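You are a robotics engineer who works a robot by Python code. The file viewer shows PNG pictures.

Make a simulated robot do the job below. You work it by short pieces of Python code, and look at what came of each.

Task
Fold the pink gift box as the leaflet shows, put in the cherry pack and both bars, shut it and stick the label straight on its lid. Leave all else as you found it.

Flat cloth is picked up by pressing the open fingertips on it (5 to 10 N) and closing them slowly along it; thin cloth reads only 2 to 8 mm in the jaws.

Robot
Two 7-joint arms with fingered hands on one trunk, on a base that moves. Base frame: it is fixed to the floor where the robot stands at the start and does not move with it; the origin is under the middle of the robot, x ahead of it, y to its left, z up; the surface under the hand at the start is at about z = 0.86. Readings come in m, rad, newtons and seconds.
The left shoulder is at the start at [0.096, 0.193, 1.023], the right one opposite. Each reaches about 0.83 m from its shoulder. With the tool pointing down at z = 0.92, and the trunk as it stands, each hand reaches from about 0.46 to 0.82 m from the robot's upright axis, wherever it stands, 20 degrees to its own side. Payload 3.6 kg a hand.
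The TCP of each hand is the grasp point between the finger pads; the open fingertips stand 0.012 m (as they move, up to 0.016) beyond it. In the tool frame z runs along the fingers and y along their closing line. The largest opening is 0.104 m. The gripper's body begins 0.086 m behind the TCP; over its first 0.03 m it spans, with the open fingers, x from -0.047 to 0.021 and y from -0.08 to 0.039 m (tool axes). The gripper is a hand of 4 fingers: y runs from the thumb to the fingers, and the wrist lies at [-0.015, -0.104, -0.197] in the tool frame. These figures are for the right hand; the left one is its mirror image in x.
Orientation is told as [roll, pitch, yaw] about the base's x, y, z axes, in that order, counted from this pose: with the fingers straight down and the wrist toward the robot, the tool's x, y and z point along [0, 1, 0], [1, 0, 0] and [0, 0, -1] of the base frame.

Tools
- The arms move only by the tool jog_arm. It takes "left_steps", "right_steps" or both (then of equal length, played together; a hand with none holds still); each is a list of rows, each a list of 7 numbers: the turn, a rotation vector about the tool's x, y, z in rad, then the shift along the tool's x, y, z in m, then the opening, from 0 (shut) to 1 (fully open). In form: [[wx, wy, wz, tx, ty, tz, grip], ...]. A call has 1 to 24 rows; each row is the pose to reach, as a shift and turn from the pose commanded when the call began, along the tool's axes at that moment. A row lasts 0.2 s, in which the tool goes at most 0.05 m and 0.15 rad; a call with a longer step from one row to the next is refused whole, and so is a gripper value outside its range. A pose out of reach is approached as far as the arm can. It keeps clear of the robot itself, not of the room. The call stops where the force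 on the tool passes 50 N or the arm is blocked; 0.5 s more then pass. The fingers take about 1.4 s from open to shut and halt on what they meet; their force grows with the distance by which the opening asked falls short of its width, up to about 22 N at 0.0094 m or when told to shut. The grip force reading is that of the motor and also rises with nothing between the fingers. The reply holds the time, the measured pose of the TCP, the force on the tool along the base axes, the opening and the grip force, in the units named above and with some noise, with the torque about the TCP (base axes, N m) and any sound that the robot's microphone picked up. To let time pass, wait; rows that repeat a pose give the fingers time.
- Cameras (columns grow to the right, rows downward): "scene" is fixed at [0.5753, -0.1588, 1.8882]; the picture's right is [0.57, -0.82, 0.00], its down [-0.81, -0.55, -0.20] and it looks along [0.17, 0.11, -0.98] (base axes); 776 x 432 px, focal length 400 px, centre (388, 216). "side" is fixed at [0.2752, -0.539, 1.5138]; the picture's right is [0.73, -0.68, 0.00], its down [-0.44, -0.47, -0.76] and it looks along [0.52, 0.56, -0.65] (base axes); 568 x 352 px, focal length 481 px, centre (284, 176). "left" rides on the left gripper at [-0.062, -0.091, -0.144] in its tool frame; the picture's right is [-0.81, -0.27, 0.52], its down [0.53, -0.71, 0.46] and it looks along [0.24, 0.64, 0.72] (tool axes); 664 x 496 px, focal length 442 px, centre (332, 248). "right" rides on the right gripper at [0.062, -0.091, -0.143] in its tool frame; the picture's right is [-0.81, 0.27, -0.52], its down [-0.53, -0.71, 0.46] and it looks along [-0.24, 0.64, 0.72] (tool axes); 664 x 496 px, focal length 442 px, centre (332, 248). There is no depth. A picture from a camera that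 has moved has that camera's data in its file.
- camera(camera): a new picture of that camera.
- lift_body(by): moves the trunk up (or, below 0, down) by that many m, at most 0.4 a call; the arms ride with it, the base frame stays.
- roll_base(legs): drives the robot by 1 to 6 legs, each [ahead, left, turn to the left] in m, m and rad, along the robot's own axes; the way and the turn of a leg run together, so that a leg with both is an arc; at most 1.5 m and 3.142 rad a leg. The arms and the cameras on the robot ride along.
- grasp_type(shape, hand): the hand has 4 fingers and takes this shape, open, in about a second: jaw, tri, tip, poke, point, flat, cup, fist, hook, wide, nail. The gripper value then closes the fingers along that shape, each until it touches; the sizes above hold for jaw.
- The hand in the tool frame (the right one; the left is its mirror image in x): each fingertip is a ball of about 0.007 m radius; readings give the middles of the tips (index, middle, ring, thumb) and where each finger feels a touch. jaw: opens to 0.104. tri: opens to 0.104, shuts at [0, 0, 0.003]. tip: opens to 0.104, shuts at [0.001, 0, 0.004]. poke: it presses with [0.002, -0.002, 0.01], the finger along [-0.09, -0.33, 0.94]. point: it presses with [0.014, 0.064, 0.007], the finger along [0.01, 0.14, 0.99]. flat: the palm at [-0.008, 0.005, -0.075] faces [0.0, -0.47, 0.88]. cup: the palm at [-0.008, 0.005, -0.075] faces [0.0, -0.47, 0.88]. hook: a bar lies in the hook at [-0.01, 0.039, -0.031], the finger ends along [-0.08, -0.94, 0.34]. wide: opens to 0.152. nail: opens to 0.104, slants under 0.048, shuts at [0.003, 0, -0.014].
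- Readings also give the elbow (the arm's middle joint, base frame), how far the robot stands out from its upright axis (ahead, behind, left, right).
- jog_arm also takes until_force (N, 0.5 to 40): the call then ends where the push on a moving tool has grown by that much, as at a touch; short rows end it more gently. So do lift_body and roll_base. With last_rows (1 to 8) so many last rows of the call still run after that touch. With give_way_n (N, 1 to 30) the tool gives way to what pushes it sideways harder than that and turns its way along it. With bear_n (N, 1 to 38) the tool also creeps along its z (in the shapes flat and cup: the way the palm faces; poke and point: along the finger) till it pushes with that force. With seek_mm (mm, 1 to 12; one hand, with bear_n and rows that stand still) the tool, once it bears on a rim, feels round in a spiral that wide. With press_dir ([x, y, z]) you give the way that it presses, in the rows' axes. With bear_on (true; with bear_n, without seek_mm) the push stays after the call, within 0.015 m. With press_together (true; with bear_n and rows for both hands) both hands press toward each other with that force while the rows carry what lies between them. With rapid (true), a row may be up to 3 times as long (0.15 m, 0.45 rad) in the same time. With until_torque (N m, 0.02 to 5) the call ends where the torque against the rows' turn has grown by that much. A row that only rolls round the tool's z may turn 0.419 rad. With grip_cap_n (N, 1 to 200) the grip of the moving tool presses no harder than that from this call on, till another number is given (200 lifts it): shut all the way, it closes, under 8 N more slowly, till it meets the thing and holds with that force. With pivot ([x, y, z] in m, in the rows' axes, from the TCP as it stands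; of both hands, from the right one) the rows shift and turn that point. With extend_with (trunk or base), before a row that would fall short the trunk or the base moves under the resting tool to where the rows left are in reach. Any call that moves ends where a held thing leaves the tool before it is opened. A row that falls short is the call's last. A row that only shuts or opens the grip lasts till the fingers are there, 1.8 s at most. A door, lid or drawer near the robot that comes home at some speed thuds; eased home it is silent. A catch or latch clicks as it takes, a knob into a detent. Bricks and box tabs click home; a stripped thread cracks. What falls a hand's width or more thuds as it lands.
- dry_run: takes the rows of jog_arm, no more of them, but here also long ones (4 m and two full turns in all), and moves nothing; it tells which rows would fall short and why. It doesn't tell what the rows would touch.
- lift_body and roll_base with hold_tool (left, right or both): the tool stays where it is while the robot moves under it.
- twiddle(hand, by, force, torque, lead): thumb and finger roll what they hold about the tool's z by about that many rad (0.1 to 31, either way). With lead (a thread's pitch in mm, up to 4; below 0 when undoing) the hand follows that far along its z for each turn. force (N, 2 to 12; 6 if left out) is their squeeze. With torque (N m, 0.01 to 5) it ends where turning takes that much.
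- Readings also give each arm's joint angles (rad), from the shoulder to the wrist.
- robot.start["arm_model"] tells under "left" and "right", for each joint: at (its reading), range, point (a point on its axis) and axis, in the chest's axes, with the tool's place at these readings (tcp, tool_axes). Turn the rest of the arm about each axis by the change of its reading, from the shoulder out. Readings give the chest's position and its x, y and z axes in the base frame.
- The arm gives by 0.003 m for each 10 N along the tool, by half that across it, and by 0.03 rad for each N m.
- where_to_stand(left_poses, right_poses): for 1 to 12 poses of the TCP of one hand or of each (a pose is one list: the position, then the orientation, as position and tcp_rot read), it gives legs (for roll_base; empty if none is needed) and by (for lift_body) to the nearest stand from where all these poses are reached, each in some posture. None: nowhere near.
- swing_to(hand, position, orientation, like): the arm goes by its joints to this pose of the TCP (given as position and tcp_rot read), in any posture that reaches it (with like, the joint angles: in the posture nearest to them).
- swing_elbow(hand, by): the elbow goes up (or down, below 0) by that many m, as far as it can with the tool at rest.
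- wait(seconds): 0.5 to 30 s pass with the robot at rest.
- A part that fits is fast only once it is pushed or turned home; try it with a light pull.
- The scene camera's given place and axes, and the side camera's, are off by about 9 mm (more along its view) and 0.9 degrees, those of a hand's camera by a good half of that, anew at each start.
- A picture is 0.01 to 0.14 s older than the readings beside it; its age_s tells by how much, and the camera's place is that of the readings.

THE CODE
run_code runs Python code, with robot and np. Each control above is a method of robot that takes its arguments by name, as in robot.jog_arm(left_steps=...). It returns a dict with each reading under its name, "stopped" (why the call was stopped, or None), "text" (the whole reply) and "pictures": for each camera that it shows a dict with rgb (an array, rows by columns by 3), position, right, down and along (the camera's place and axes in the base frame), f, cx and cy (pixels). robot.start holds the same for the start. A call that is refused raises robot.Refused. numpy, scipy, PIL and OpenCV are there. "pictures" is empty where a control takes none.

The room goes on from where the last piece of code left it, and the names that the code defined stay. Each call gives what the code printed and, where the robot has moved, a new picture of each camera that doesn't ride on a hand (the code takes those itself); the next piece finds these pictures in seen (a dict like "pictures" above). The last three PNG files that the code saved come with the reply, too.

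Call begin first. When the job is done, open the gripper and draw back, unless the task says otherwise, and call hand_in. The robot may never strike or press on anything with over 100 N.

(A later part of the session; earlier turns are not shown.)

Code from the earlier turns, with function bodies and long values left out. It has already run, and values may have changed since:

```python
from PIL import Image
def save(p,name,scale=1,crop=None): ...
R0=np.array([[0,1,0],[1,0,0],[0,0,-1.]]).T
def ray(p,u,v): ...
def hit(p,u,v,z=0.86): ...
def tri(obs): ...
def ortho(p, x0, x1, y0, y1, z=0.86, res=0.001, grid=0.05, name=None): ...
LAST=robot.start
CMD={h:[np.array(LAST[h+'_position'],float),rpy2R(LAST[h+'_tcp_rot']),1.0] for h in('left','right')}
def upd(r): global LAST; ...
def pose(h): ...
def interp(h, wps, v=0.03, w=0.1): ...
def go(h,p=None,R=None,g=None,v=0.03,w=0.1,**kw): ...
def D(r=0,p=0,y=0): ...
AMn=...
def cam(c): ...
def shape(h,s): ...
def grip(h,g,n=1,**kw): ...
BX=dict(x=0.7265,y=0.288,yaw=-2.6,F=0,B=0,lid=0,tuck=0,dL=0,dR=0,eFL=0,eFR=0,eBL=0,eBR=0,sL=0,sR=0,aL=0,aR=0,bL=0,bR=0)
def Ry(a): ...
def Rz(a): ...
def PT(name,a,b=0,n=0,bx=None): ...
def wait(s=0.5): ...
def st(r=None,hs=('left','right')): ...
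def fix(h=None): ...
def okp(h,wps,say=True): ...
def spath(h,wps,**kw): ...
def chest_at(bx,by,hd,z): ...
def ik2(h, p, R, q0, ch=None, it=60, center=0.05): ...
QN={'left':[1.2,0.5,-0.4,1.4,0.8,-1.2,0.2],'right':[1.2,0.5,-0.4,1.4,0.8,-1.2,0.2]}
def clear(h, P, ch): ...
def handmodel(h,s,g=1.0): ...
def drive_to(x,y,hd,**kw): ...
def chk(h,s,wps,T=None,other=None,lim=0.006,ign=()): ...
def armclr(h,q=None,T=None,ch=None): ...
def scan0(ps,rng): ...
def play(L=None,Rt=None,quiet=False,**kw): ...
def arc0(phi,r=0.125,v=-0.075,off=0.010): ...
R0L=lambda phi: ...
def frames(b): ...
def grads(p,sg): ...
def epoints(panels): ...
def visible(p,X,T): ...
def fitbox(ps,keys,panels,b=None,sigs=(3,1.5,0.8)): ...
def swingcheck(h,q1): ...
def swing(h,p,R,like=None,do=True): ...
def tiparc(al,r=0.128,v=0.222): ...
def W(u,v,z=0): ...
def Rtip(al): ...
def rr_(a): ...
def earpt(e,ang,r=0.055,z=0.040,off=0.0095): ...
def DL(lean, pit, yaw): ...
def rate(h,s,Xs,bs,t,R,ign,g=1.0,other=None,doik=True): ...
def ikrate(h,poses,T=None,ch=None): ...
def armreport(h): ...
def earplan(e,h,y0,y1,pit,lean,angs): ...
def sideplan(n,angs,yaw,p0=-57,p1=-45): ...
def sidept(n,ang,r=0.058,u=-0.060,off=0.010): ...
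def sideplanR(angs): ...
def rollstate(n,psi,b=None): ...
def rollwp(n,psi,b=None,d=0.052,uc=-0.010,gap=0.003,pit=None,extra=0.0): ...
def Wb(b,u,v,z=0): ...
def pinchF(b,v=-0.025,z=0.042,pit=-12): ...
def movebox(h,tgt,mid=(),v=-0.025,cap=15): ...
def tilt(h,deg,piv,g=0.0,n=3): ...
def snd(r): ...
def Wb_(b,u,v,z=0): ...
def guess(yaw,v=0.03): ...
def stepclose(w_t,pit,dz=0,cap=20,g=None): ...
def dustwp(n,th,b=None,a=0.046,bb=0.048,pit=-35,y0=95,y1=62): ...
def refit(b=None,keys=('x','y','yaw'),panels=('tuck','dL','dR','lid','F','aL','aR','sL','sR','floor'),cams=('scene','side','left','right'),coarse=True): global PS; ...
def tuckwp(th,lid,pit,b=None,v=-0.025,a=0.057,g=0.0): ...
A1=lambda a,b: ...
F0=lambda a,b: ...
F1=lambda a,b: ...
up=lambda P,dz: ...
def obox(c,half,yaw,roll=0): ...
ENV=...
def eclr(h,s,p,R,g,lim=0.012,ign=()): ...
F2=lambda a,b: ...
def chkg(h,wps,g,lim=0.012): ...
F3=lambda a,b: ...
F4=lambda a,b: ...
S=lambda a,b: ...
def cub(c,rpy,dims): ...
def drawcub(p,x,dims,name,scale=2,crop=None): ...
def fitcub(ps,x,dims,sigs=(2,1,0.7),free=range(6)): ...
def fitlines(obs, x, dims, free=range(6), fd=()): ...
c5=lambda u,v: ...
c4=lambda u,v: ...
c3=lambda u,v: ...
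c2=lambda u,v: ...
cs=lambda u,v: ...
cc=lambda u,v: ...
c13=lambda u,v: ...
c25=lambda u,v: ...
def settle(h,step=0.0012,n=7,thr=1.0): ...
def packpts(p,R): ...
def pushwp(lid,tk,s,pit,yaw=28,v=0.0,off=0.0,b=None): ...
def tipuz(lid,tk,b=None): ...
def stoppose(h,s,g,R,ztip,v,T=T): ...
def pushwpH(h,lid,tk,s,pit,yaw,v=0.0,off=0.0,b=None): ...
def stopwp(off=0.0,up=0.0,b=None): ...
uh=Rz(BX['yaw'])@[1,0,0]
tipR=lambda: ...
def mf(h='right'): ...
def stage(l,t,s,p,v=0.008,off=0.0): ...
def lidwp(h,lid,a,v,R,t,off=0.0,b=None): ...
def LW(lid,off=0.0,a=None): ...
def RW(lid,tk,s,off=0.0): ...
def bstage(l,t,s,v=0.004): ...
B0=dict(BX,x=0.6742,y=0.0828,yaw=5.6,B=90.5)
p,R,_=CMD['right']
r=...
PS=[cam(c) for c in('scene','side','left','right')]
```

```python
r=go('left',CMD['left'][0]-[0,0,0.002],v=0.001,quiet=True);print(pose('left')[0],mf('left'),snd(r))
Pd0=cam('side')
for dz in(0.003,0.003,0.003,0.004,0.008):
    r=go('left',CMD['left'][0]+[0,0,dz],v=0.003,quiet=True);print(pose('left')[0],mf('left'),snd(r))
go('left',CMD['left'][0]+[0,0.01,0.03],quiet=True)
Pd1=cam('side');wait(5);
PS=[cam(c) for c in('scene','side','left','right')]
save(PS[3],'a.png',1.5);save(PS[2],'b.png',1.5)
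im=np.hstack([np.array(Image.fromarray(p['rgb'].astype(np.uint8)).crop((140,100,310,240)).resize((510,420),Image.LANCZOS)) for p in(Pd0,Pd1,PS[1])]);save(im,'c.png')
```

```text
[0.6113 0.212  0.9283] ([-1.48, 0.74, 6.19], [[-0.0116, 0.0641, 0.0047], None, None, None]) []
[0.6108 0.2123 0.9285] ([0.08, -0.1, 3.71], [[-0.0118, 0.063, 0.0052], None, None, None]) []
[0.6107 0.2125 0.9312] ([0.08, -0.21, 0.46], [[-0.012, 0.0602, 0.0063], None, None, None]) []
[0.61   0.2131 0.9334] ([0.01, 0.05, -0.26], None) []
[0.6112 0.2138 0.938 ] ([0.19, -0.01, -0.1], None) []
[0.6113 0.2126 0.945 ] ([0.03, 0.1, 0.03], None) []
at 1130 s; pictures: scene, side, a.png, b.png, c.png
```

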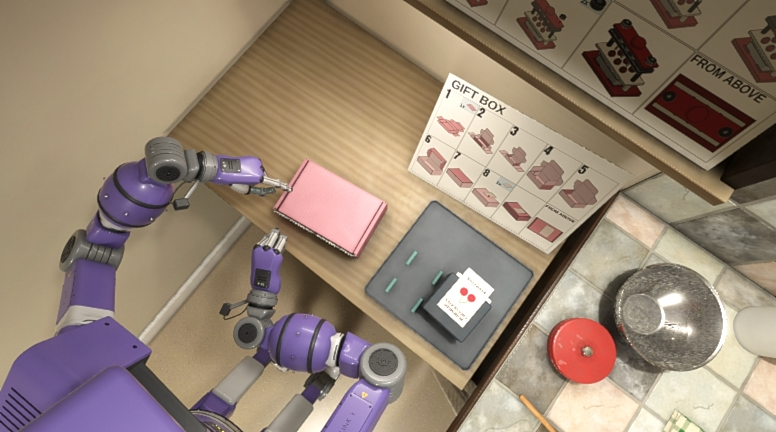

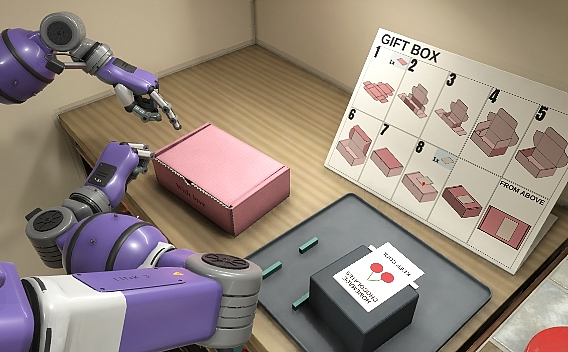

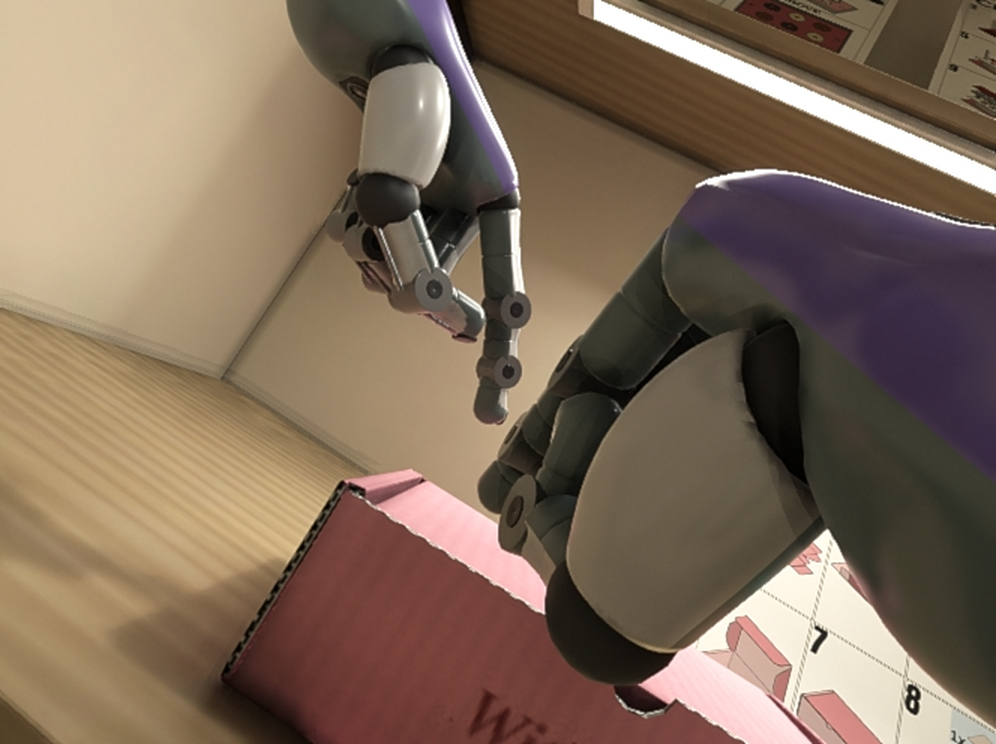

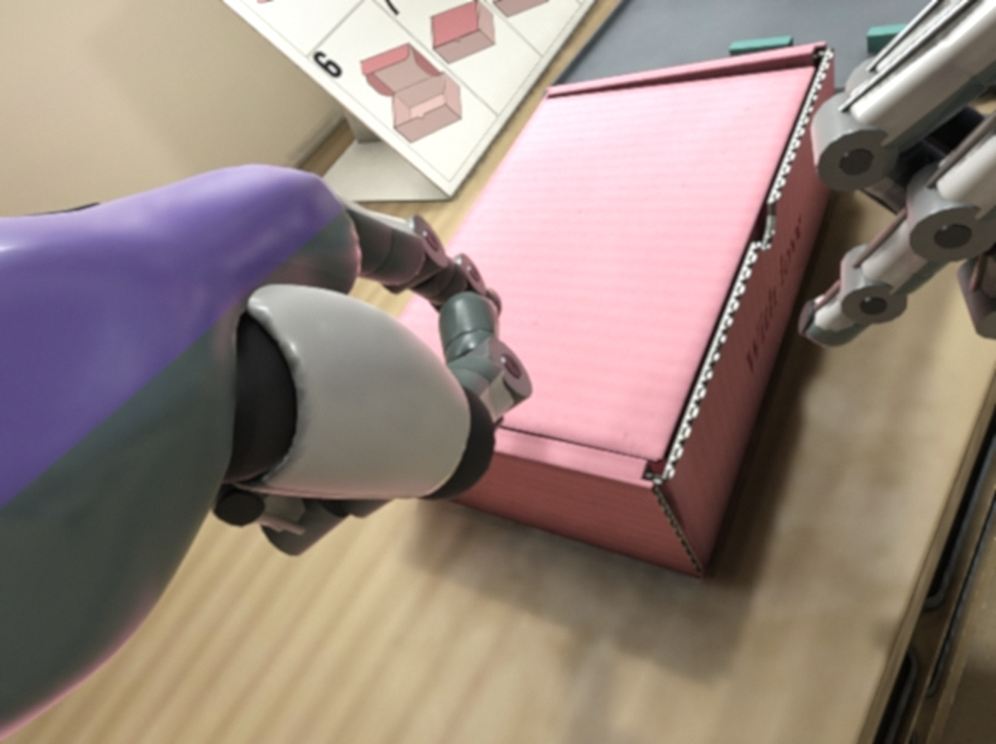

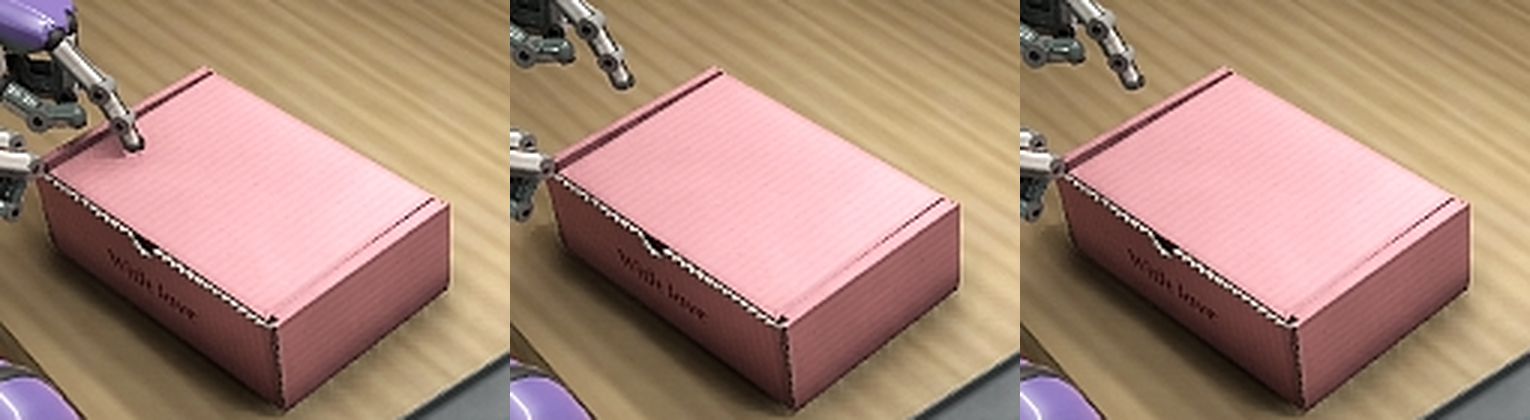

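```python
BX.update(x=0.675,y=0.0822,yaw=5.3,B=90.5,F=88,lid=91,tuck=88,dL=89,dR=89)
print(AMn['right']['rng'].round(2));print([l for l in LAST['text'].split('\n') if 'trunk' in l or 'chest' in l or 'allow' in l])
LY=-6.3
def Rlab(pit,yaw=LY,az=0):
    # palm-up hand whose z points back along the label (az: turned about the closing line), tilted so that tool pitch = pit
    return Rz(yaw)@Ry(pit-90)@Rz(az)@Ry(90)@R0
print(np.allclose(Rlab(45,0),D(0,45,0)))
Pk=np.array([0.727,-0.312,0.941])
rng=np.random.default_rng(0)
def bestik(h,p,R,ch,n=6,seeds=()):
    o=[]
    for q0 in list(seeds)+[np.array(QN[h])+rng.normal(0,0.5,7)*[0.6,0.6,1,0.5,1,0.5,2] for _ in range(n)]:
        q,err,mg,P=ik2(h,p,R,q0,ch,it=40)
        if err<0.003: o.append((round(min(mg,8*clear(h,P,ch)),2),q.round(2),P[3].round(2)))
    o.sort(key=lambda a:-a[0]);return o
for stn in[(0.20,-0.10,0,1.31),(0.20,-0.10,0,1.22),(0.15,-0.10,0,1.31)]:
    ch=chest_at(*stn)
    for pit,az in[(40,0),(55,0),(70,0),(55,-25),(70,-40)]:
        o=bestik('right',Pk,Rlab(pit,LY,az),ch);print(stn,pit,az,o[:1])
```

```text
[[-1.15  2.97]
 [-0.4   2.57]
 [-2.57  2.57]
 [ 0.03  2.51]
 [-2.86  2.86]
 [-2.01  2.01]
 [-3.    3.  ]]
['trunk travel left (down, up): [-0.442, 0.094]', 'chest position: [0.1733, -0.0312, 1.2197]', 'chest axes: [[0.9121, -0.0007, -0.4099], [0.0008, 1.0, 0.0], [0.4099, -0.0003, 0.9121]]']
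True
(0.2, -0.1, 0, 1.31) 40 0 [(np.float64(0.44), array([ 1.35,  0.52, -1.11,  1.03,  1.14, -1.57,  0.53]), array([ 0.5 , -0.42,  1.18]))]
(0.2, -0.1, 0, 1.31) 55 0 []
(0.2, -0.1, 0, 1.31) 70 0 []
(0.2, -0.1, 0, 1.31) 55 -25 [(np.float64(0.12), array([ 1.33,  0.34, -0.57,  0.47,  1.02, -1.7 ,  0.37]), array([ 0.52, -0.38,  1.18]))]
(0.2, -0.1, 0, 1.31) 70 -40 []
(0.2, -0.1, 0, 1.22) 40 0 [(np.float64(0.25), array([ 1.63,  0.64, -1.1 ,  1.28,  1.25, -1.75,  0.66]), array([ 0.51, -0.46,  1.13]))]
(0.2, -0.1, 0, 1.22) 55 0 [(np.float64(0.3), array([ 1.9 ,  0.47, -1.65,  0.83,  1.73, -1.7 ,  0.46]), array([ 0.55, -0.41,  1.18]))]
(0.2, -0.1, 0, 1.22) 70 0 []
(0.2, -0.1, 0, 1.22) 55 -25 [(np.float64(0.34), array([ 1.67,  0.66, -1.2 ,  0.97,  1.68, -1.67,  0.71]), array([ 0.51, -0.46,  1.14]))]
(0.2, -0.1, 0, 1.22) 70 -40 [(np.float64(0.15), array([ 1.57,  0.54, -0.89,  0.65,  1.61, -1.86,  0.78]), array([ 0.52, -0.43,  1.11]))]
(0.15, -0.1, 0, 1.31) 40 0 [(np.float64(0.05), array([ 1.47,  0.21, -0.88,  0.4 ,  0.9 , -1.51,  0.21]), array([ 0.49, -0.34,  1.21]))]
(0.15, -0.1, 0, 1.31) 55 0 []
(0.15, -0.1, 0, 1.31) 70 0 []
(0.15, -0.1, 0, 1.31) 55 -25 []
(0.15, -0.1, 0, 1.31) 70 -40 []
at 1130 s; pictures: none, as the robot has not moved
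```

```python
Ps=cam('scene')
for uv in[(303,343),(338,370)]: print([hit(Ps,*uv,z).round(3) for z in(0.05,0.12)])
wl=[(np.array([0.60,0.27,1.02]),D(0,-8,-30),1.0),(np.array([0.60,0.33,1.05]),D(0,-12,-15),1.0)]
spath('left',wl);print(LAST['left_joint angles'])
p=CMD['right'][0]
wr=[(p+[-0.01,-0.01,0.05],D(0,-45,24),1.0),(np.array([0.60,-0.05,1.06]),D(0,-25,15),1.0),(np.array([0.62,-0.26,1.06]),D(0,-5,-5),1.0)]
print(chk('right','poke',wr,lim=0.02))
spath('right',wr);print(LAST['right_joint angles'])
Ps=cam('scene');save(Ps,'a.png',3,crop=(180,250,480,432))
for uv in[(303,343),(338,370)]: print([hit(Ps,*uv,z).round(3) for z in(0.05,0.12)])
save(cam('right'),'b.png',1.5)
```

```text
[array([0.196, 0.038, 0.05 ]), array([0.211, 0.031, 0.12 ])]
[array([ 0.194, -0.155,  0.05 ]), array([ 0.208, -0.155,  0.12 ])]
L p [0.5991 0.3291 1.0492] rpy [  0.1 -11.8 -14.8] F [0.6, 0.0, -0.4] w 0.0002 gf 0.1 elb [0.22 0.44 1.07]
    ['stops so far: 1']
[0.471, 1.047, 0.368, 2.103, 1.192, -1.316, 0.079]
{}
R p [ 0.6203 -0.2587  1.0584] rpy [ 0.2 -5.  -4.8] F [0.1, -0.7, -0.5] w 0.0 gf 0.0 elb [ 0.34 -0.5   1.17]
    ['stops so far: 1']
[1.677, 1.143, -1.073, 2.25, 0.937, -1.489, 1.105]
[array([0.196, 0.038, 0.05 ]), array([0.211, 0.031, 0.12 ])]
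[array([ 0.194, -0.155,  0.05 ]), array([ 0.208, -0.155,  0.12 ])]
at 1135 s; pictures: scene, side, a.png, b.png
```

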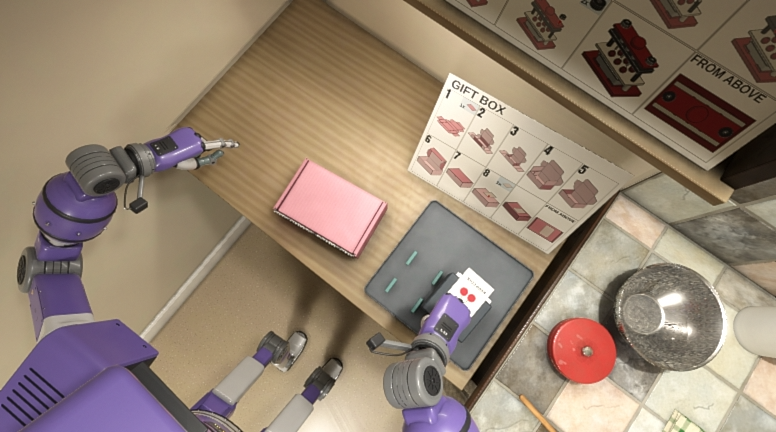

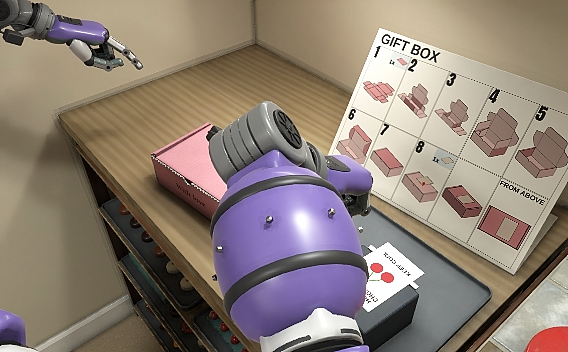

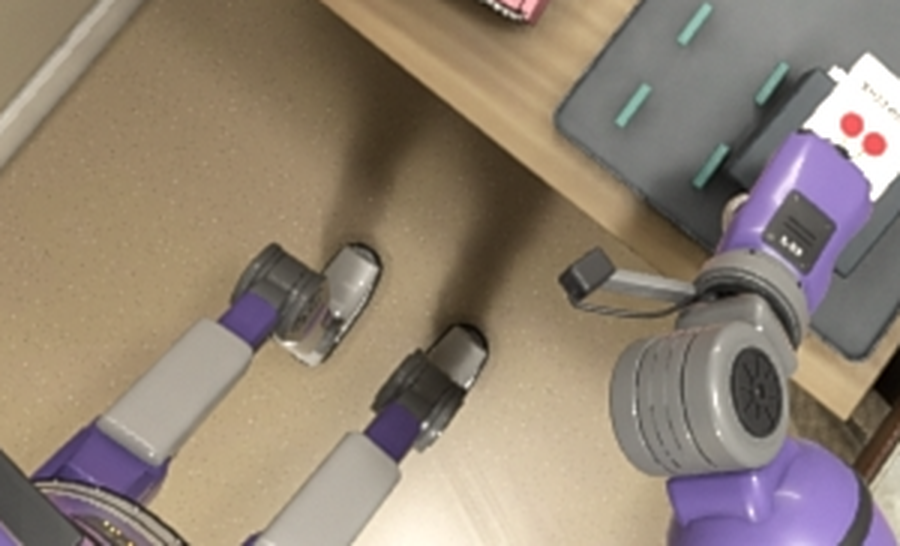

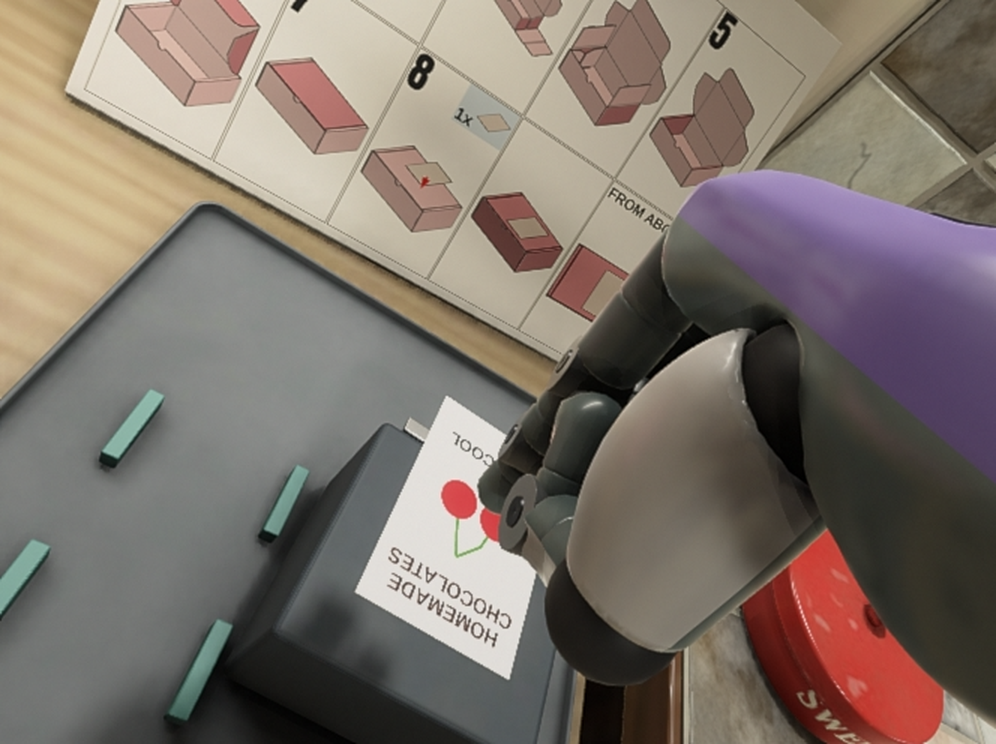

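```python
Pr=cam('right')
e1=Rz(LY)@[1,0,0];e2=Rz(LY)@[0,1,0]
im=ortho(Pr,0.59,0.76,-0.38,-0.22,z=0.940,res=0.00025,grid=0.02,name='a.png')
ENV.pop('pack',None)
C0=np.array([0.741,-0.2757,0.941])
def pinchpt(d1,d2): return C0-e1*d1-e2*d2
for stn in[(0.27,-0.12,0,1.22),(0.27,-0.12,0,1.30),(0.30,-0.15,0,1.28),(0.28,-0.15,0.3,1.28)]:
    ch=chest_at(*stn)
    for pit,az in[(55,0),(70,0),(70,-20),(80,-30)]:
        o=bestik('right',pinchpt(0.011,0.035),Rlab(pit,LY,az),ch,n=3,seeds=[[1.67,0.66,-1.2,0.97,1.68,-1.67,0.71]]);print(stn,pit,az,o[:1])
for pit,az in[(55,0),(70,0),(70,-20),(80,-30),(60,-15)]:
    R=Rlab(pit,LY,az);p=pinchpt(0.010,0.035)-R@[0.0,0,0.003]
    print(pit,az,[eclr('right','jaw',p,R,g,0.008,('label',)) for g in(0.0,0.25)],eclr('right','tip',p,R,0.0,0.008,('label',)))
```

```text
(0.27, -0.12, 0, 1.22) 55 0 [(np.float64(0.31), array([ 1.83,  0.7 , -1.53,  1.37,  1.68, -1.7 ,  0.79]), array([ 0.58, -0.49,  1.17]))]
(0.27, -0.12, 0, 1.22) 70 0 [(np.float64(0.15), array([ 1.83,  0.53, -1.62,  1.  ,  1.84, -1.86,  0.61]), array([ 0.61, -0.45,  1.16]))]
(0.27, -0.12, 0, 1.22) 70 -20 [(np.float64(0.25), array([ 1.71,  0.7 , -1.42,  1.12,  1.91, -1.76,  0.83]), array([ 0.58, -0.49,  1.14]))]
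(0.27, -0.12, 0, 1.22) 80 -30 [(np.float64(0.2), array([ 1.67,  0.68, -1.43,  0.97,  2.05, -1.81,  0.89]), array([ 0.58, -0.49,  1.13]))]
(0.27, -0.12, 0, 1.3) 55 0 [(np.float64(0.41), array([ 1.53,  0.59, -1.52,  1.15,  1.57, -1.59,  0.66]), array([ 0.57, -0.46,  1.21]))]
(0.27, -0.12, 0, 1.3) 70 0 [(np.float64(0.2), array([ 1.52,  0.33, -1.55,  0.59,  1.67, -1.8 ,  0.37]), array([ 0.6 , -0.39,  1.2 ]))]
(0.27, -0.12, 0, 1.3) 70 -20 [(np.float64(0.3), array([ 1.44,  0.53, -1.4 ,  0.77,  1.8 , -1.7 ,  0.62]), array([ 0.58, -0.44,  1.19]))]
(0.27, -0.12, 0, 1.3) 80 -30 [(np.float64(0.07), array([ 1.41,  0.4 , -1.34,  0.42,  1.86, -1.83,  0.58]), array([ 0.59, -0.41,  1.17]))]
(0.3, -0.15, 0, 1.28) 55 0 [(np.float64(0.41), array([ 1.59,  0.65, -1.53,  1.4 ,  1.6 , -1.6 ,  0.85]), array([ 0.6 , -0.51,  1.2 ]))]
(0.3, -0.15, 0, 1.28) 70 0 [(np.float64(0.25), array([ 1.59,  0.49, -1.59,  1.02,  1.77, -1.76,  0.65]), array([ 0.62, -0.46,  1.19]))]
(0.3, -0.15, 0, 1.28) 70 -20 [(np.float64(0.36), array([ 1.47,  0.66, -1.4 ,  1.15,  1.84, -1.64,  0.85]), array([ 0.59, -0.51,  1.17]))]
(0.3, -0.15, 0, 1.28) 80 -30 [(np.float64(0.3), array([ 1.41,  0.64, -1.35,  1.  ,  1.96, -1.71,  0.9 ]), array([ 0.59, -0.51,  1.16]))]
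(0.28, -0.15, 0.3, 1.28) 55 0 [(np.float64(0.45), array([ 1.46,  1.07, -1.4 ,  1.58,  1.61, -1.56,  0.9 ]), array([ 0.61, -0.52,  1.21]))]
(0.28, -0.15, 0.3, 1.28) 70 0 [(np.float64(0.3), array([ 1.48,  0.93, -1.48,  1.26,  1.79, -1.71,  0.73]), array([ 0.64, -0.48,  1.19]))]
(0.28, -0.15, 0.3, 1.28) 70 -20 [(np.float64(0.44), array([ 1.3 ,  1.08, -1.26,  1.34,  1.9 , -1.56,  0.88]), array([ 0.6 , -0.53,  1.19]))]
(0.28, -0.15, 0.3, 1.28) 80 -30 [(np.float64(0.39), array([ 1.22,  1.05, -1.21,  1.21,  2.05, -1.61,  0.92]), array([ 0.6 , -0.52,  1.17]))]
55 0 [{'peel:idxT': 6, 'peel:midT': 6, 'peel:thT': 1}, {}] {'peel:idxT': 6, 'peel:thT': 1}
70 0 [{'peel:idxT': 5, 'peel:midT': 5, 'peel:ringT': 8, 'peel:thT': 3}, {}] {'peel:idxT': 5, 'peel:thT': 3}
70 -20 [{'peel:idxT': 7, 'peel:midT': 2, 'peel:ring2': 8, 'peel:ringT': 0, 'peel:thT': 3}, {}] {'peel:idxT': 5, 'peel:thT': 3}
80 -30 [{'disp:ringT': 4, 'peel:idxT': 6, 'peel:mid2': 5, 'peel:midT': -1, 'peel:ring2': 3, 'peel:ringT': -3, 'peel:thT': 4}, {'disp:ringT': 7}] {'peel:idxT': 4, 'peel:thT': 4}
60 -15 [{'peel:idxT': 7, 'peel:midT': 4, 'peel:ringT': 3, 'peel:thT': 1}, {}] {'peel:idxT': 6, 'peel:thT': 1}
at 1135 s; pictures: a.png
```

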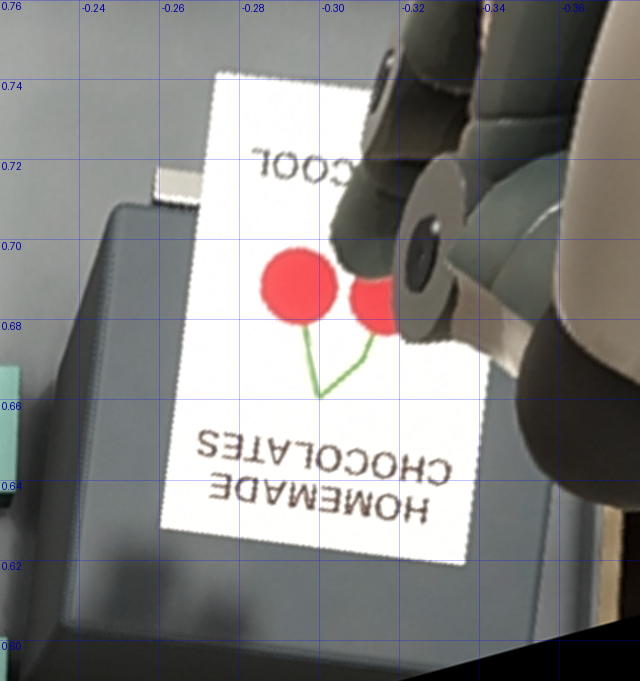

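```python
Ps=cam('scene');Pd=cam('side')
TL,e=tri([(Ps,450,73),(Pd,380,28)]);BL,e_=tri([(Ps,408,167),(Pd,325,165)]);print(TL,e,BL,e_)
TR=hit(Ps,628,171,TL[2]);BR=hit(Ps,548,253,BL[2]);print(TR,BR)
nl=np.cross(TL-BL,BR-BL);nl/=np.linalg.norm(nl);nl*=-np.sign(nl[0]);print(nl)
def leafclr(h,s,p,R,g):
    N,C,Rr=handmodel(h,s,g);X=np.array(p)+C@R.T
    a=(BR-BL);La=np.linalg.norm(a);a/=La;b=TL-BL;b=b-a*(b@a);Lb=np.linalg.norm(b);b/=Lb
    Y=X-BL;qa=np.clip(Y@a,0,La);qb=np.clip(Y@b,0,Lb);d=np.linalg.norm(Y-qa[:,None]*a-qb[:,None]*b,axis=1)-Rr
    return N[d.argmin()],round(d.min()*1000)
LY=-6.8;e1=Rz(LY)@[1,0,0];e2=Rz(LY)@[0,1,0];C0=np.array([0.7414,-0.275,0.941])
for pit in(55,65,75):
    R=Rlab(pit,LY,-5);p=pinchpt(0.010,0.035)
    print(pit,leafclr('right','jaw',p,R,0.3),leafclr('right','jaw',p+e1*0.025,R,0.3))
# placing pose: label pointing away from the robot, hand at the box front
for stn in[(0.27,-0.10,0.15,1.28),(0.15,-0.05,0,1.28),(0.10,-0.03,0,1.22),(0.15,-0.10,0.15,1.22),(0.05,-0.03,0,1.22)]:
    ch=chest_at(*stn)
    for pit in(65,78):
        o=bestik('right',W(-0.047,-0.022,0.10),Rlab(pit,BX['yaw']+180,-5),ch,n=2,seeds=[[1.3,0.5,-1.3,1.6,0.5,-0.9,-2.0],[1.3,0.5,-1.3,1.6,-1.5,-0.9,-1.0]]);print(stn,pit,o[:2])
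```

```text
[ 1.0276 -0.003   1.1262] [np.float64(0.06472526590053702), np.float64(0.05970991426189766)] [ 0.8871 -0.006   0.8587] [np.float64(0.26218771889691517), np.float64(0.3194001897549729)]
[ 1.0497 -0.411   1.1262] [ 0.9021 -0.4335  0.8587]
[-0.8846 -0.0311  0.4653]
55 ('palmT', 120) ('palmT', 98)
65 ('wrist', 103) ('wrist', 82)
75 ('wrist', 66) ('wrist', 45)
(0.27, -0.1, 0.15, 1.28) 65 [(np.float64(0.11), array([ 1.4 , -0.07, -1.65,  1.83,  0.65, -1.9 , -1.2 ]), array([ 0.61, -0.19,  1.13])), (np.float64(0.09), array([ 1.37, -0.07, -1.63,  1.83,  0.62, -1.91, -1.23]), array([ 0.6 , -0.19,  1.12]))]
(0.27, -0.1, 0.15, 1.28) 78 [(np.float64(0.18), array([ 1.71, -0.23, -2.02,  1.84,  0.77, -1.75, -0.8 ]), array([ 0.62, -0.15,  1.21])), (np.float64(0.06), array([ 0.57, -0.18, -1.19,  1.84, -0.56, -1.89, -2.04]), array([ 0.42, -0.19,  0.98]))]
(0.15, -0.05, 0, 1.28) 65 [(np.float64(0.35), array([ 1.43, -0.  , -1.54,  1.62,  0.62, -1.66, -1.6 ]), array([ 0.48, -0.21,  1.14])), (np.float64(0.22), array([ 1.17, -0.04, -1.27,  1.62,  0.33, -1.79, -1.85]), array([ 0.44, -0.2 ,  1.08]))]
(0.15, -0.05, 0, 1.28) 78 [(np.float64(0.33), array([ 1.32,  0.01, -1.58,  1.69,  0.29, -1.68, -1.55]), array([ 0.46, -0.22,  1.11])), (np.float64(0.31), array([ 1.26,  0.01, -1.52,  1.69,  0.23, -1.69, -1.62]), array([ 0.45, -0.22,  1.09]))]
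(0.1, -0.03, 0, 1.22) 65 [(np.float64(0.36), array([ 1.71,  0.06, -1.5 ,  1.63,  0.8 , -1.65, -1.65]), array([ 0.46, -0.21,  1.13])), (np.float64(0.35), array([ 1.7 ,  0.06, -1.49,  1.63,  0.79, -1.66, -1.66]), array([ 0.46, -0.21,  1.12]))]
(0.1, -0.03, 0, 1.22) 78 [(np.float64(0.46), array([ 1.85,  0.06, -1.77,  1.73,  0.69, -1.53, -1.36]), array([ 0.47, -0.21,  1.16])), (np.float64(0.41), array([ 2.02,  0.01, -1.94,  1.73,  0.82, -1.4 , -1.23]), array([ 0.47, -0.2 ,  1.21]))]
(0.15, -0.1, 0.15, 1.22) 65 [(np.float64(0.4), array([ 1.9 ,  0.  , -1.71,  1.67,  1.  , -1.6 , -1.31]), array([ 0.54, -0.21,  1.18])), (np.float64(0.23), array([ 1.7 ,  0.01, -1.51,  1.67,  0.8 , -1.77, -1.44]), array([ 0.53, -0.21,  1.12]))]
(0.15, -0.1, 0.15, 1.22) 78 [(np.float64(0.34), array([ 1.87, -0.03, -1.8 ,  1.75,  0.75, -1.67, -1.17]), array([ 0.54, -0.2 ,  1.17])), (np.float64(0.13), array([ 1.52, -0.  , -1.48,  1.75,  0.39, -1.87, -1.49]), array([ 0.51, -0.21,  1.07]))]
(0.05, -0.03, 0, 1.22) 65 [(np.float64(0.43), array([ 1.71,  0.02, -1.45,  1.42,  0.79, -1.56, -1.81]), array([ 0.41, -0.2 ,  1.13])), (np.float64(0.42), array([ 1.69,  0.02, -1.42,  1.42,  0.76, -1.58, -1.82]), array([ 0.41, -0.2 ,  1.12]))]
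(0.05, -0.03, 0, 1.22) 78 [(np.float64(0.44), array([ 1.58,  0.05, -1.44,  1.55,  0.44, -1.57, -1.74]), array([ 0.4 , -0.21,  1.09])), (np.float64(0.37), array([ 1.41,  0.01, -1.24,  1.55,  0.25, -1.64, -1.92]), array([ 0.38, -0.2 ,  1.05]))]
at 1135 s; pictures: none, as the robot has not moved
```

```python
r=upd(robot.lift_body(by=0.06));print(r['stopped']);fix();st()
drive_to(0.27,-0.11,0.15)
shape('right','jaw');grip('right',0.3,2,grip_cap_n=10)
print(LAST['right_joint angles'],LAST['left_joint angles'])
```

```text
None
L p [0.5999 0.3302 1.1101] rpy [  0.3 -12.2 -15.1] F [0.5, -0.6, -1.1] w 0.0002 gf 0.0 elb [0.21 0.45 1.16]
R p [ 0.6207 -0.2589  1.1193] rpy [-0.1 -4.8 -4.9] F [0.2, 0.3, 0.5] w 0.0 gf 0.1 elb [ 0.33 -0.47  1.18]
    ['left_mean force: [0.07, -0.21, 0.22]', 'right_mean force: [-0.07, -0.05, -0.25]', 'stops so far: 1']
L p [0.6736 0.315  1.1109] rpy [ -0.1 -12.   -7.6] F [-0.5, 0.2, 0.0] w 0.0002 gf 0.1 elb [0.27 0.38 1.16]
R p [ 0.7706 -0.2646  1.1202] rpy [-0.1 -4.9  2.5] F [0.1, -0.3, 0.0] w 0.0 gf 0.0 elb [ 0.52 -0.51  1.18]
    ['left_mean force: [0.06, -0.16, 0.49]', 'right_mean force: [0.03, -0.26, 0.26]', 'stops so far: 2']
stopped in leg 1: the robot was blocked (the scanner: something stands in the base's way); the commanded pose is now the measured one [0.2593, -0.1015, 0.126] [0.534, 0.26, 0.551, 0.513] [ 0.2673 -0.1005  1.2852]
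R p [ 0.7706 -0.2646  1.1202] rpy [-0.1 -4.9  2.5] F [0.5, -0.2, -0.5] w 0.0312 gf 0.0 elb [ 0.52 -0.51  1.18]
    ['left_mean force: [-0.13, 0.01, 0.11]', 'right_mean force: [0.06, 0.04, -0.02]', 'stops so far: 2']
[1.203, 0.955, -0.707, 2.14, 0.803, -1.623, 0.918] [0.407, 1.138, 0.173, 2.002, 1.208, -1.182, 0.098]
at 1147 s; pictures: scene, side
```

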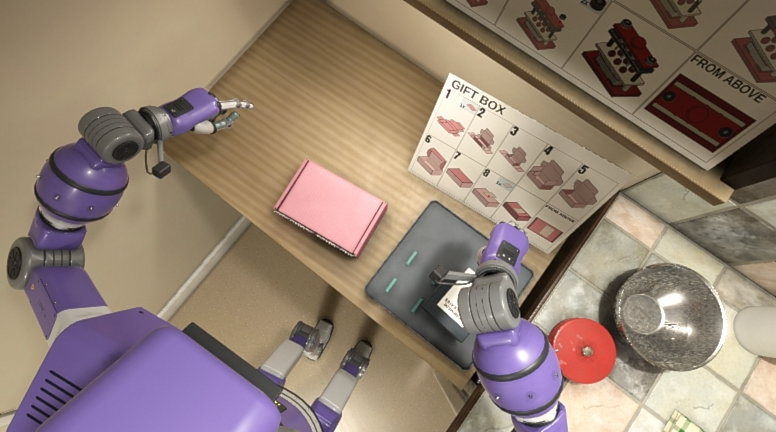

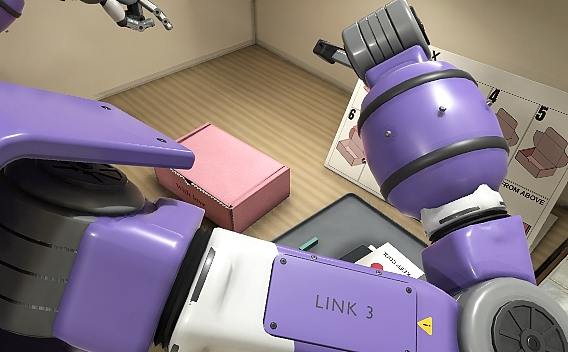

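```python
PIT=62;AZ=-5
Rg=Rlab(PIT,LY,AZ)
pg=pinchpt(0.010,0.034)-Rg@[0,0,0.003]
wr=[(np.array([0.785,-0.30,1.06]),Rlab(20,LY,0),0.3),(np.array([0.785,-0.312,1.00]),Rlab(45,LY,AZ),0.3),(pg+e1*0.035+[0,0,0.02],Rg,0.3)]
w={}
for p,R,g in interp('right',wr,0.008,0.05):
    for k,v in eclr('right','jaw',p,R,0.3,0.02).items(): w[k]=min(w.get(k,99),v)
    n,d=leafclr('right','jaw',p,R,0.3);w['leaf']=min(w.get('leaf',999),d)
print(w,okp('right',wr))
spath('right',wr[:1]);print(LAST['right_joint angles'])
spath('right',wr[1:2]);print(LAST['right_joint angles'])
spath('right',wr[2:]);print(LAST['right_joint angles'],armclr('right'))
Pr=cam('right');save(Pr,'a.png',1.5)
```

```text
{'leaf': 89} True
R p [ 0.7857 -0.3009  1.0609] rpy [ 0.1 20.2 -6.6] F [-0.5, 0.6, -0.4] w 0.0313 gf 0.0 elb [ 0.54 -0.48  1.18]
    ['stops so far: 2']
[1.262, 0.833, -0.747, 1.693, 0.993, -1.775, 0.81]
R p [ 0.7849 -0.3126  0.9984] rpy [ 5.4 45.1 -6.7] F [0.5, 0.4, 0.2] w 0.0313 gf 0.1 elb [ 0.57 -0.43  1.17]
    ['stops so far: 2']
[1.318, 0.656, -0.78, 1.101, 1.134, -1.85, 0.567]
R p [ 0.7639 -0.3126  0.9629] rpy [ 5.  62.2 -6.8] F [0.3, 0.0, 0.8] w 0.0313 gf 0.1 elb [ 0.6  -0.37  1.18]
    ['stops so far: 2']
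[1.408, 0.459, -0.859, 0.571, 1.126, -1.918, 0.337] ('disp', 146)
at 1150 s; pictures: scene, side, a.png
```

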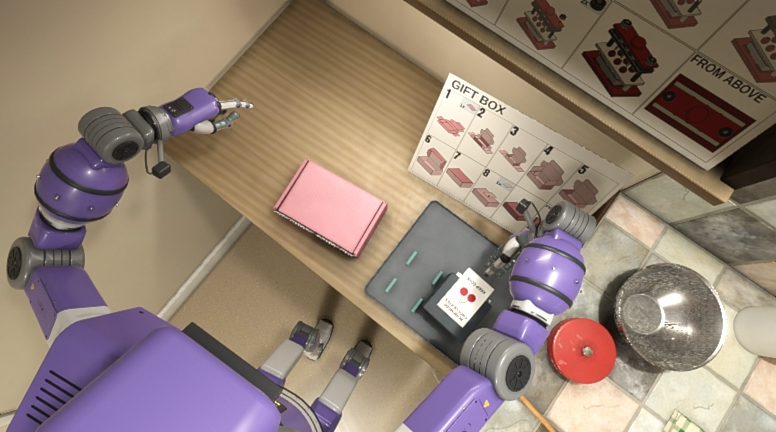

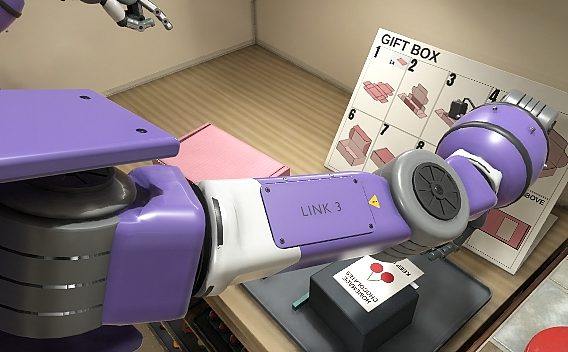

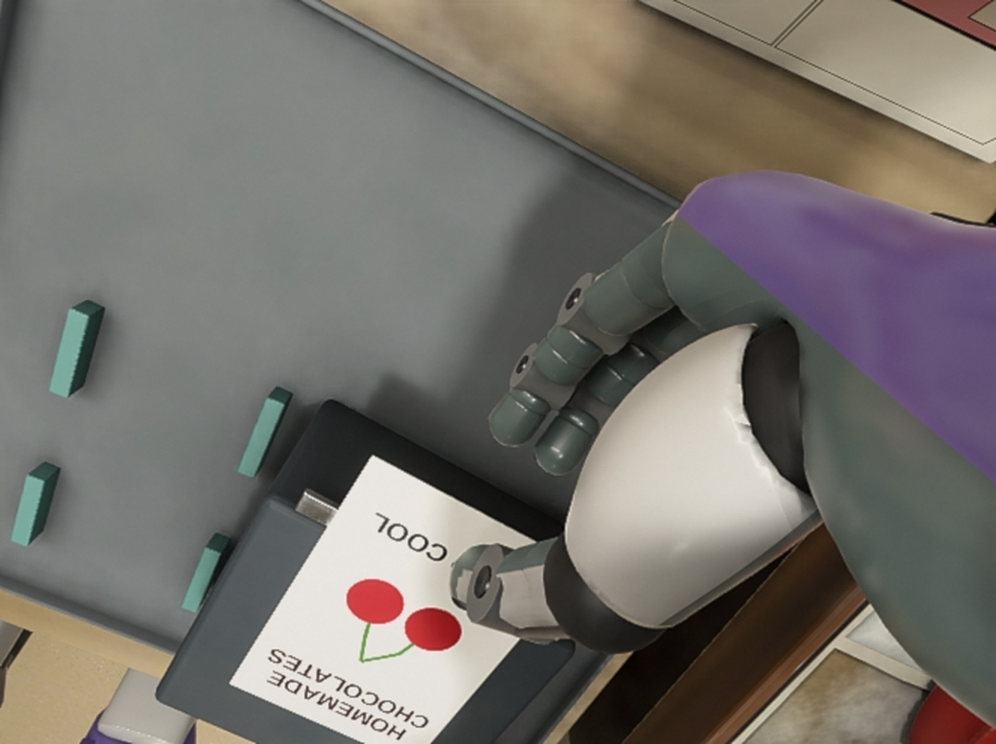

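```python
camoff=pose('right')[1].T@(np.array(Pr['position'])-pose('right')[0]);print(camoff)
o1=np.array([0.6203,-0.2587,1.0584])+D(0.2,-5,-4.8)@camoff
def tri2(o1,X1,p,u,v):
    o2,d2=ray(p,u,v);d1=(X1-o1)/np.linalg.norm(X1-o1);d2=d2/np.linalg.norm(d2)
    t=np.linalg.lstsq(np.c_[d1,-d2],o2-o1,rcond=None)[0];A=o1+d1*t[0];B=o2+d2*t[1];return ((A+B)/2).round(4),round(np.linalg.norm(A-B)*1000,1)
print('far-left',tri2(o1,np.array([0.7418,-0.2742,0.94]),Pr,373.5/1.5,456/1.5))
print('near-left',tri2(o1,np.array([0.6285,-0.2602,0.94]),Pr,229.5/1.5,684/1.5))
print('cherry L',tri2(o1,np.array([0.6885,-0.2948,0.94]),Pr,375/1.5,600.5/1.5))
print('stem',tri2(o1,np.array([0.6605,-0.300,0.94]),Pr,363/1.5,660.5/1.5))
print('peel bar far-left',tri2(o1,np.array([0.7178,-0.259,0.94]),Pr,306/1.5,490/1.5))
PrA=Pr
r=upd(robot.swing_elbow(hand='right',by=0.04));print(r['stopped']);fix('right');st(hs=['right']);print(LAST['right_joint angles'])
ortho(Pr,0.60,0.77,-0.38,-0.22,z=0.940,res=0.00025,grid=0.02,name='a.png')
```

```text
[ 0.0646 -0.0927 -0.1419]
far-left (array([ 0.742 , -0.2747,  0.9398]), np.float64(0.8))
near-left (array([ 0.6281, -0.2605,  0.9409]), np.float64(1.0))
cherry L (array([ 0.6886, -0.2951,  0.9399]), np.float64(0.6))
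stem (array([ 0.6606, -0.3007,  0.9399]), np.float64(1.2))
peel bar far-left (array([ 0.7194, -0.2598,  0.9379]), np.float64(0.4))
None
R p [ 0.7643 -0.3125  0.9628] rpy [ 4.9 61.9 -7. ] F [-0.1, 0.4, -0.3] w 0.0313 gf 0.1 elb [ 0.61 -0.38  1.22]
    ['left_mean force: [0.14, -0.04, -0.11]', 'right_mean force: [-0.02, 0.08, 0.06]', 'stops so far: 2']
[1.613, 0.522, -1.641, 0.578, 1.812, -1.712, 0.361]
at 1152 s; pictures: scene, side, a.png
```

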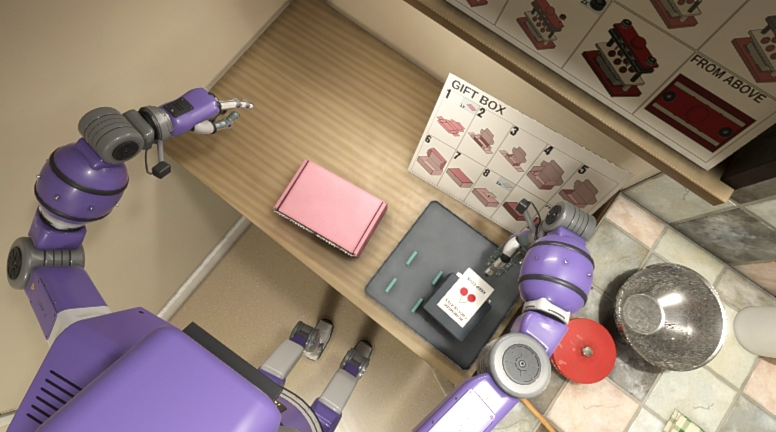

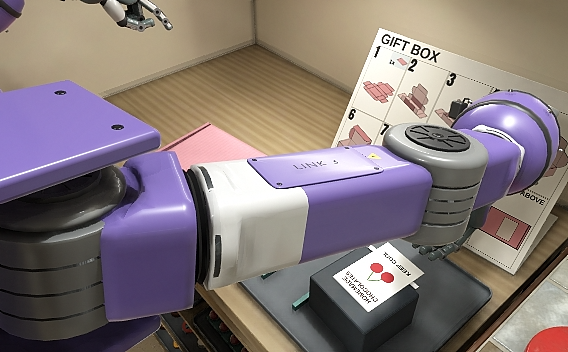

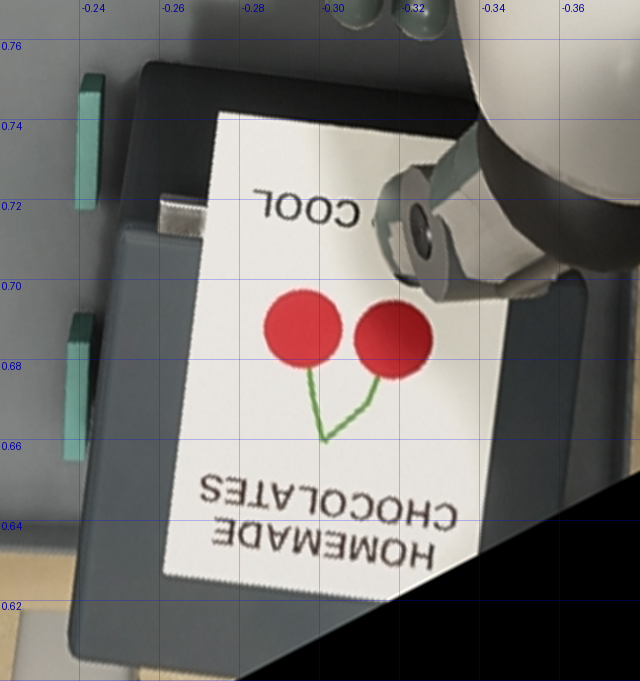

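```python
C0=np.array([0.742,-0.275,0.940])
PIT=66;AZ=-3
Rg=Rlab(PIT,LY,AZ)
pg=pinchpt(0.0125,0.038)+[0,0,0.002]-Rg@[0,0,0.0035]
wr=[(pg+e1*0.028+[0,0,0.008],Rlab(62,LY,AZ),0.3),(pg+e1*0.02+[0,0,0.002],Rlab(64,LY,AZ),0.3),(pg,Rg,0.3)]
w={}
for p,R,g in interp('right',wr,0.004,0.05):
    for k,v in eclr('right','jaw',p,R,0.3,0.015).items(): w[k]=min(w.get(k,99),v)
print(w,[eclr('right','jaw',pg,Rg,g,0.006,('label',)) for g in(0.1,0.0)])
spath('right',wr,v=0.008);print(LAST['right_joint angles'],mf('right'))
def tips(h='right'):
    p,R=pose(h);return p+np.array(LAST[h+'_fingertips'])@R.T
print(LAST['right_fingertips']);print(((tips()-C0)@np.c_[e1,e2,[0,0,1]]*1000).round(1))
Pr=cam('right');save(Pr,'a.png',3,crop=(150,220,480,496));PrB=Pr
```

```text
{'label:idxT': 12, 'label:midT': 12, 'label:ringT': 11, 'label:thT': 14, 'peel:thT': 14} [{'peel:thT': 5}, {'peel:idxT': 4, 'peel:midT': 3, 'peel:ringT': 5, 'peel:thT': 2}]
R p [ 0.7283 -0.3112  0.9429] rpy [ 2.7 65.9 -7. ] F [-0.5, -0.5, -0.7] w 0.0313 gf 0.2 elb [ 0.59 -0.41  1.21]
    ['stops so far: 2']
[1.56, 0.613, -1.635, 0.791, 1.808, -1.707, 0.45] ([-0.17, -0.15, -0.33], None)
[[0.0059, 0.0217, 0.004], [-0.0104, 0.022, 0.004], [-0.0275, 0.0233, -0.0004], [0.0001, -0.0235, 0.0029]]
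[[ -3.7 -31.5 -18.3]
 [ -4.3 -47.8 -18.9]
 [ -0.5 -65.1 -18.6]
 [-21.5 -37.3  23.3]]
at 1155 s; pictures: scene, side, a.png
```

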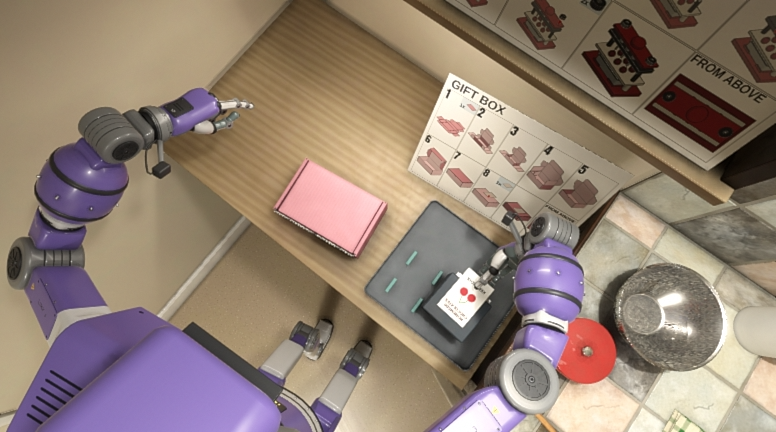

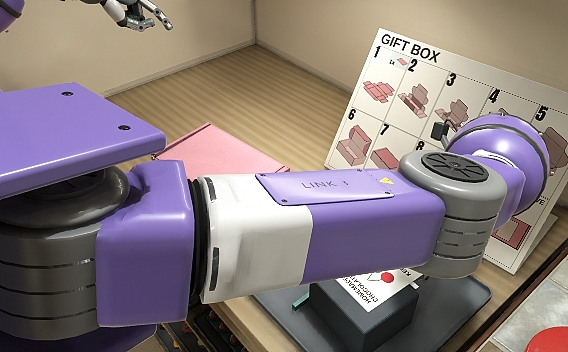

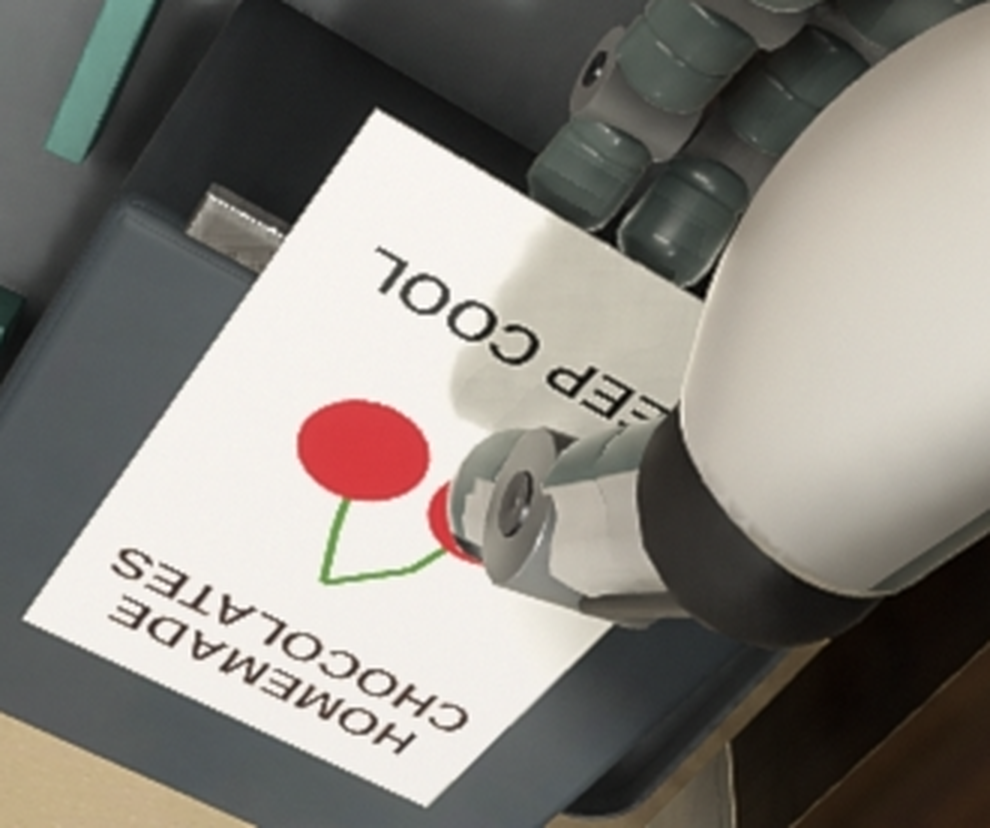

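```python
ims=[]
for g in(0.12,0.05,0.0):
    r=grip('right',g,3,quiet=True,grip_cap_n=10);r=wait(0.5)
    print(g,r['right_grip_width'],r['right_grip_force'],r['right_mean force'],r.get('right_touch'),snd(r));print(((tips()-C0)@np.c_[e1,e2,[0,0,1]]*1000).round(1).tolist())
    P=cam('right');ims.append(np.array(Image.fromarray(P['rgb'].astype(np.uint8)).crop((150,220,480,496)).resize((660,552),Image.LANCZOS)))
save(np.hstack(ims[:2]),'a.png');save(P,'b.png',3,crop=(150,220,480,496))
```

```text
0.12 0.0132 0.1 [0.2, -0.14, 0.15] None []
[[-6.9, -31.2, -10.3], [-7.4, -47.4, -11.2], [-5.4, -64.2, -9.7], [-17.3, -37.4, 14.0]]
0.05 0.0057 0.0 [0.21, -0.31, -0.12] None []
[[-8.5, -31.4, -8.0], [-9.6, -47.7, -7.5], [-6.1, -64.2, -6.4], [-16.1, -37.3, 11.1]]
0.0 0.0 10.0 [0.1, -0.07, 0.82] [[0.0068, 0.0013, 0.0019], [-0.0117, -0.001, 0.0011], [-0.0263, -0.0016, -0.0009], [-0.0001, -0.0032, 0.0048]] []
[[-10.7, -30.9, -3.7], [-10.9, -48.6, -2.0], [-10.6, -64.4, -0.4], [-13.8, -36.4, 8.8]]
at 1161 s; pictures: scene, side, a.png, b.png
```

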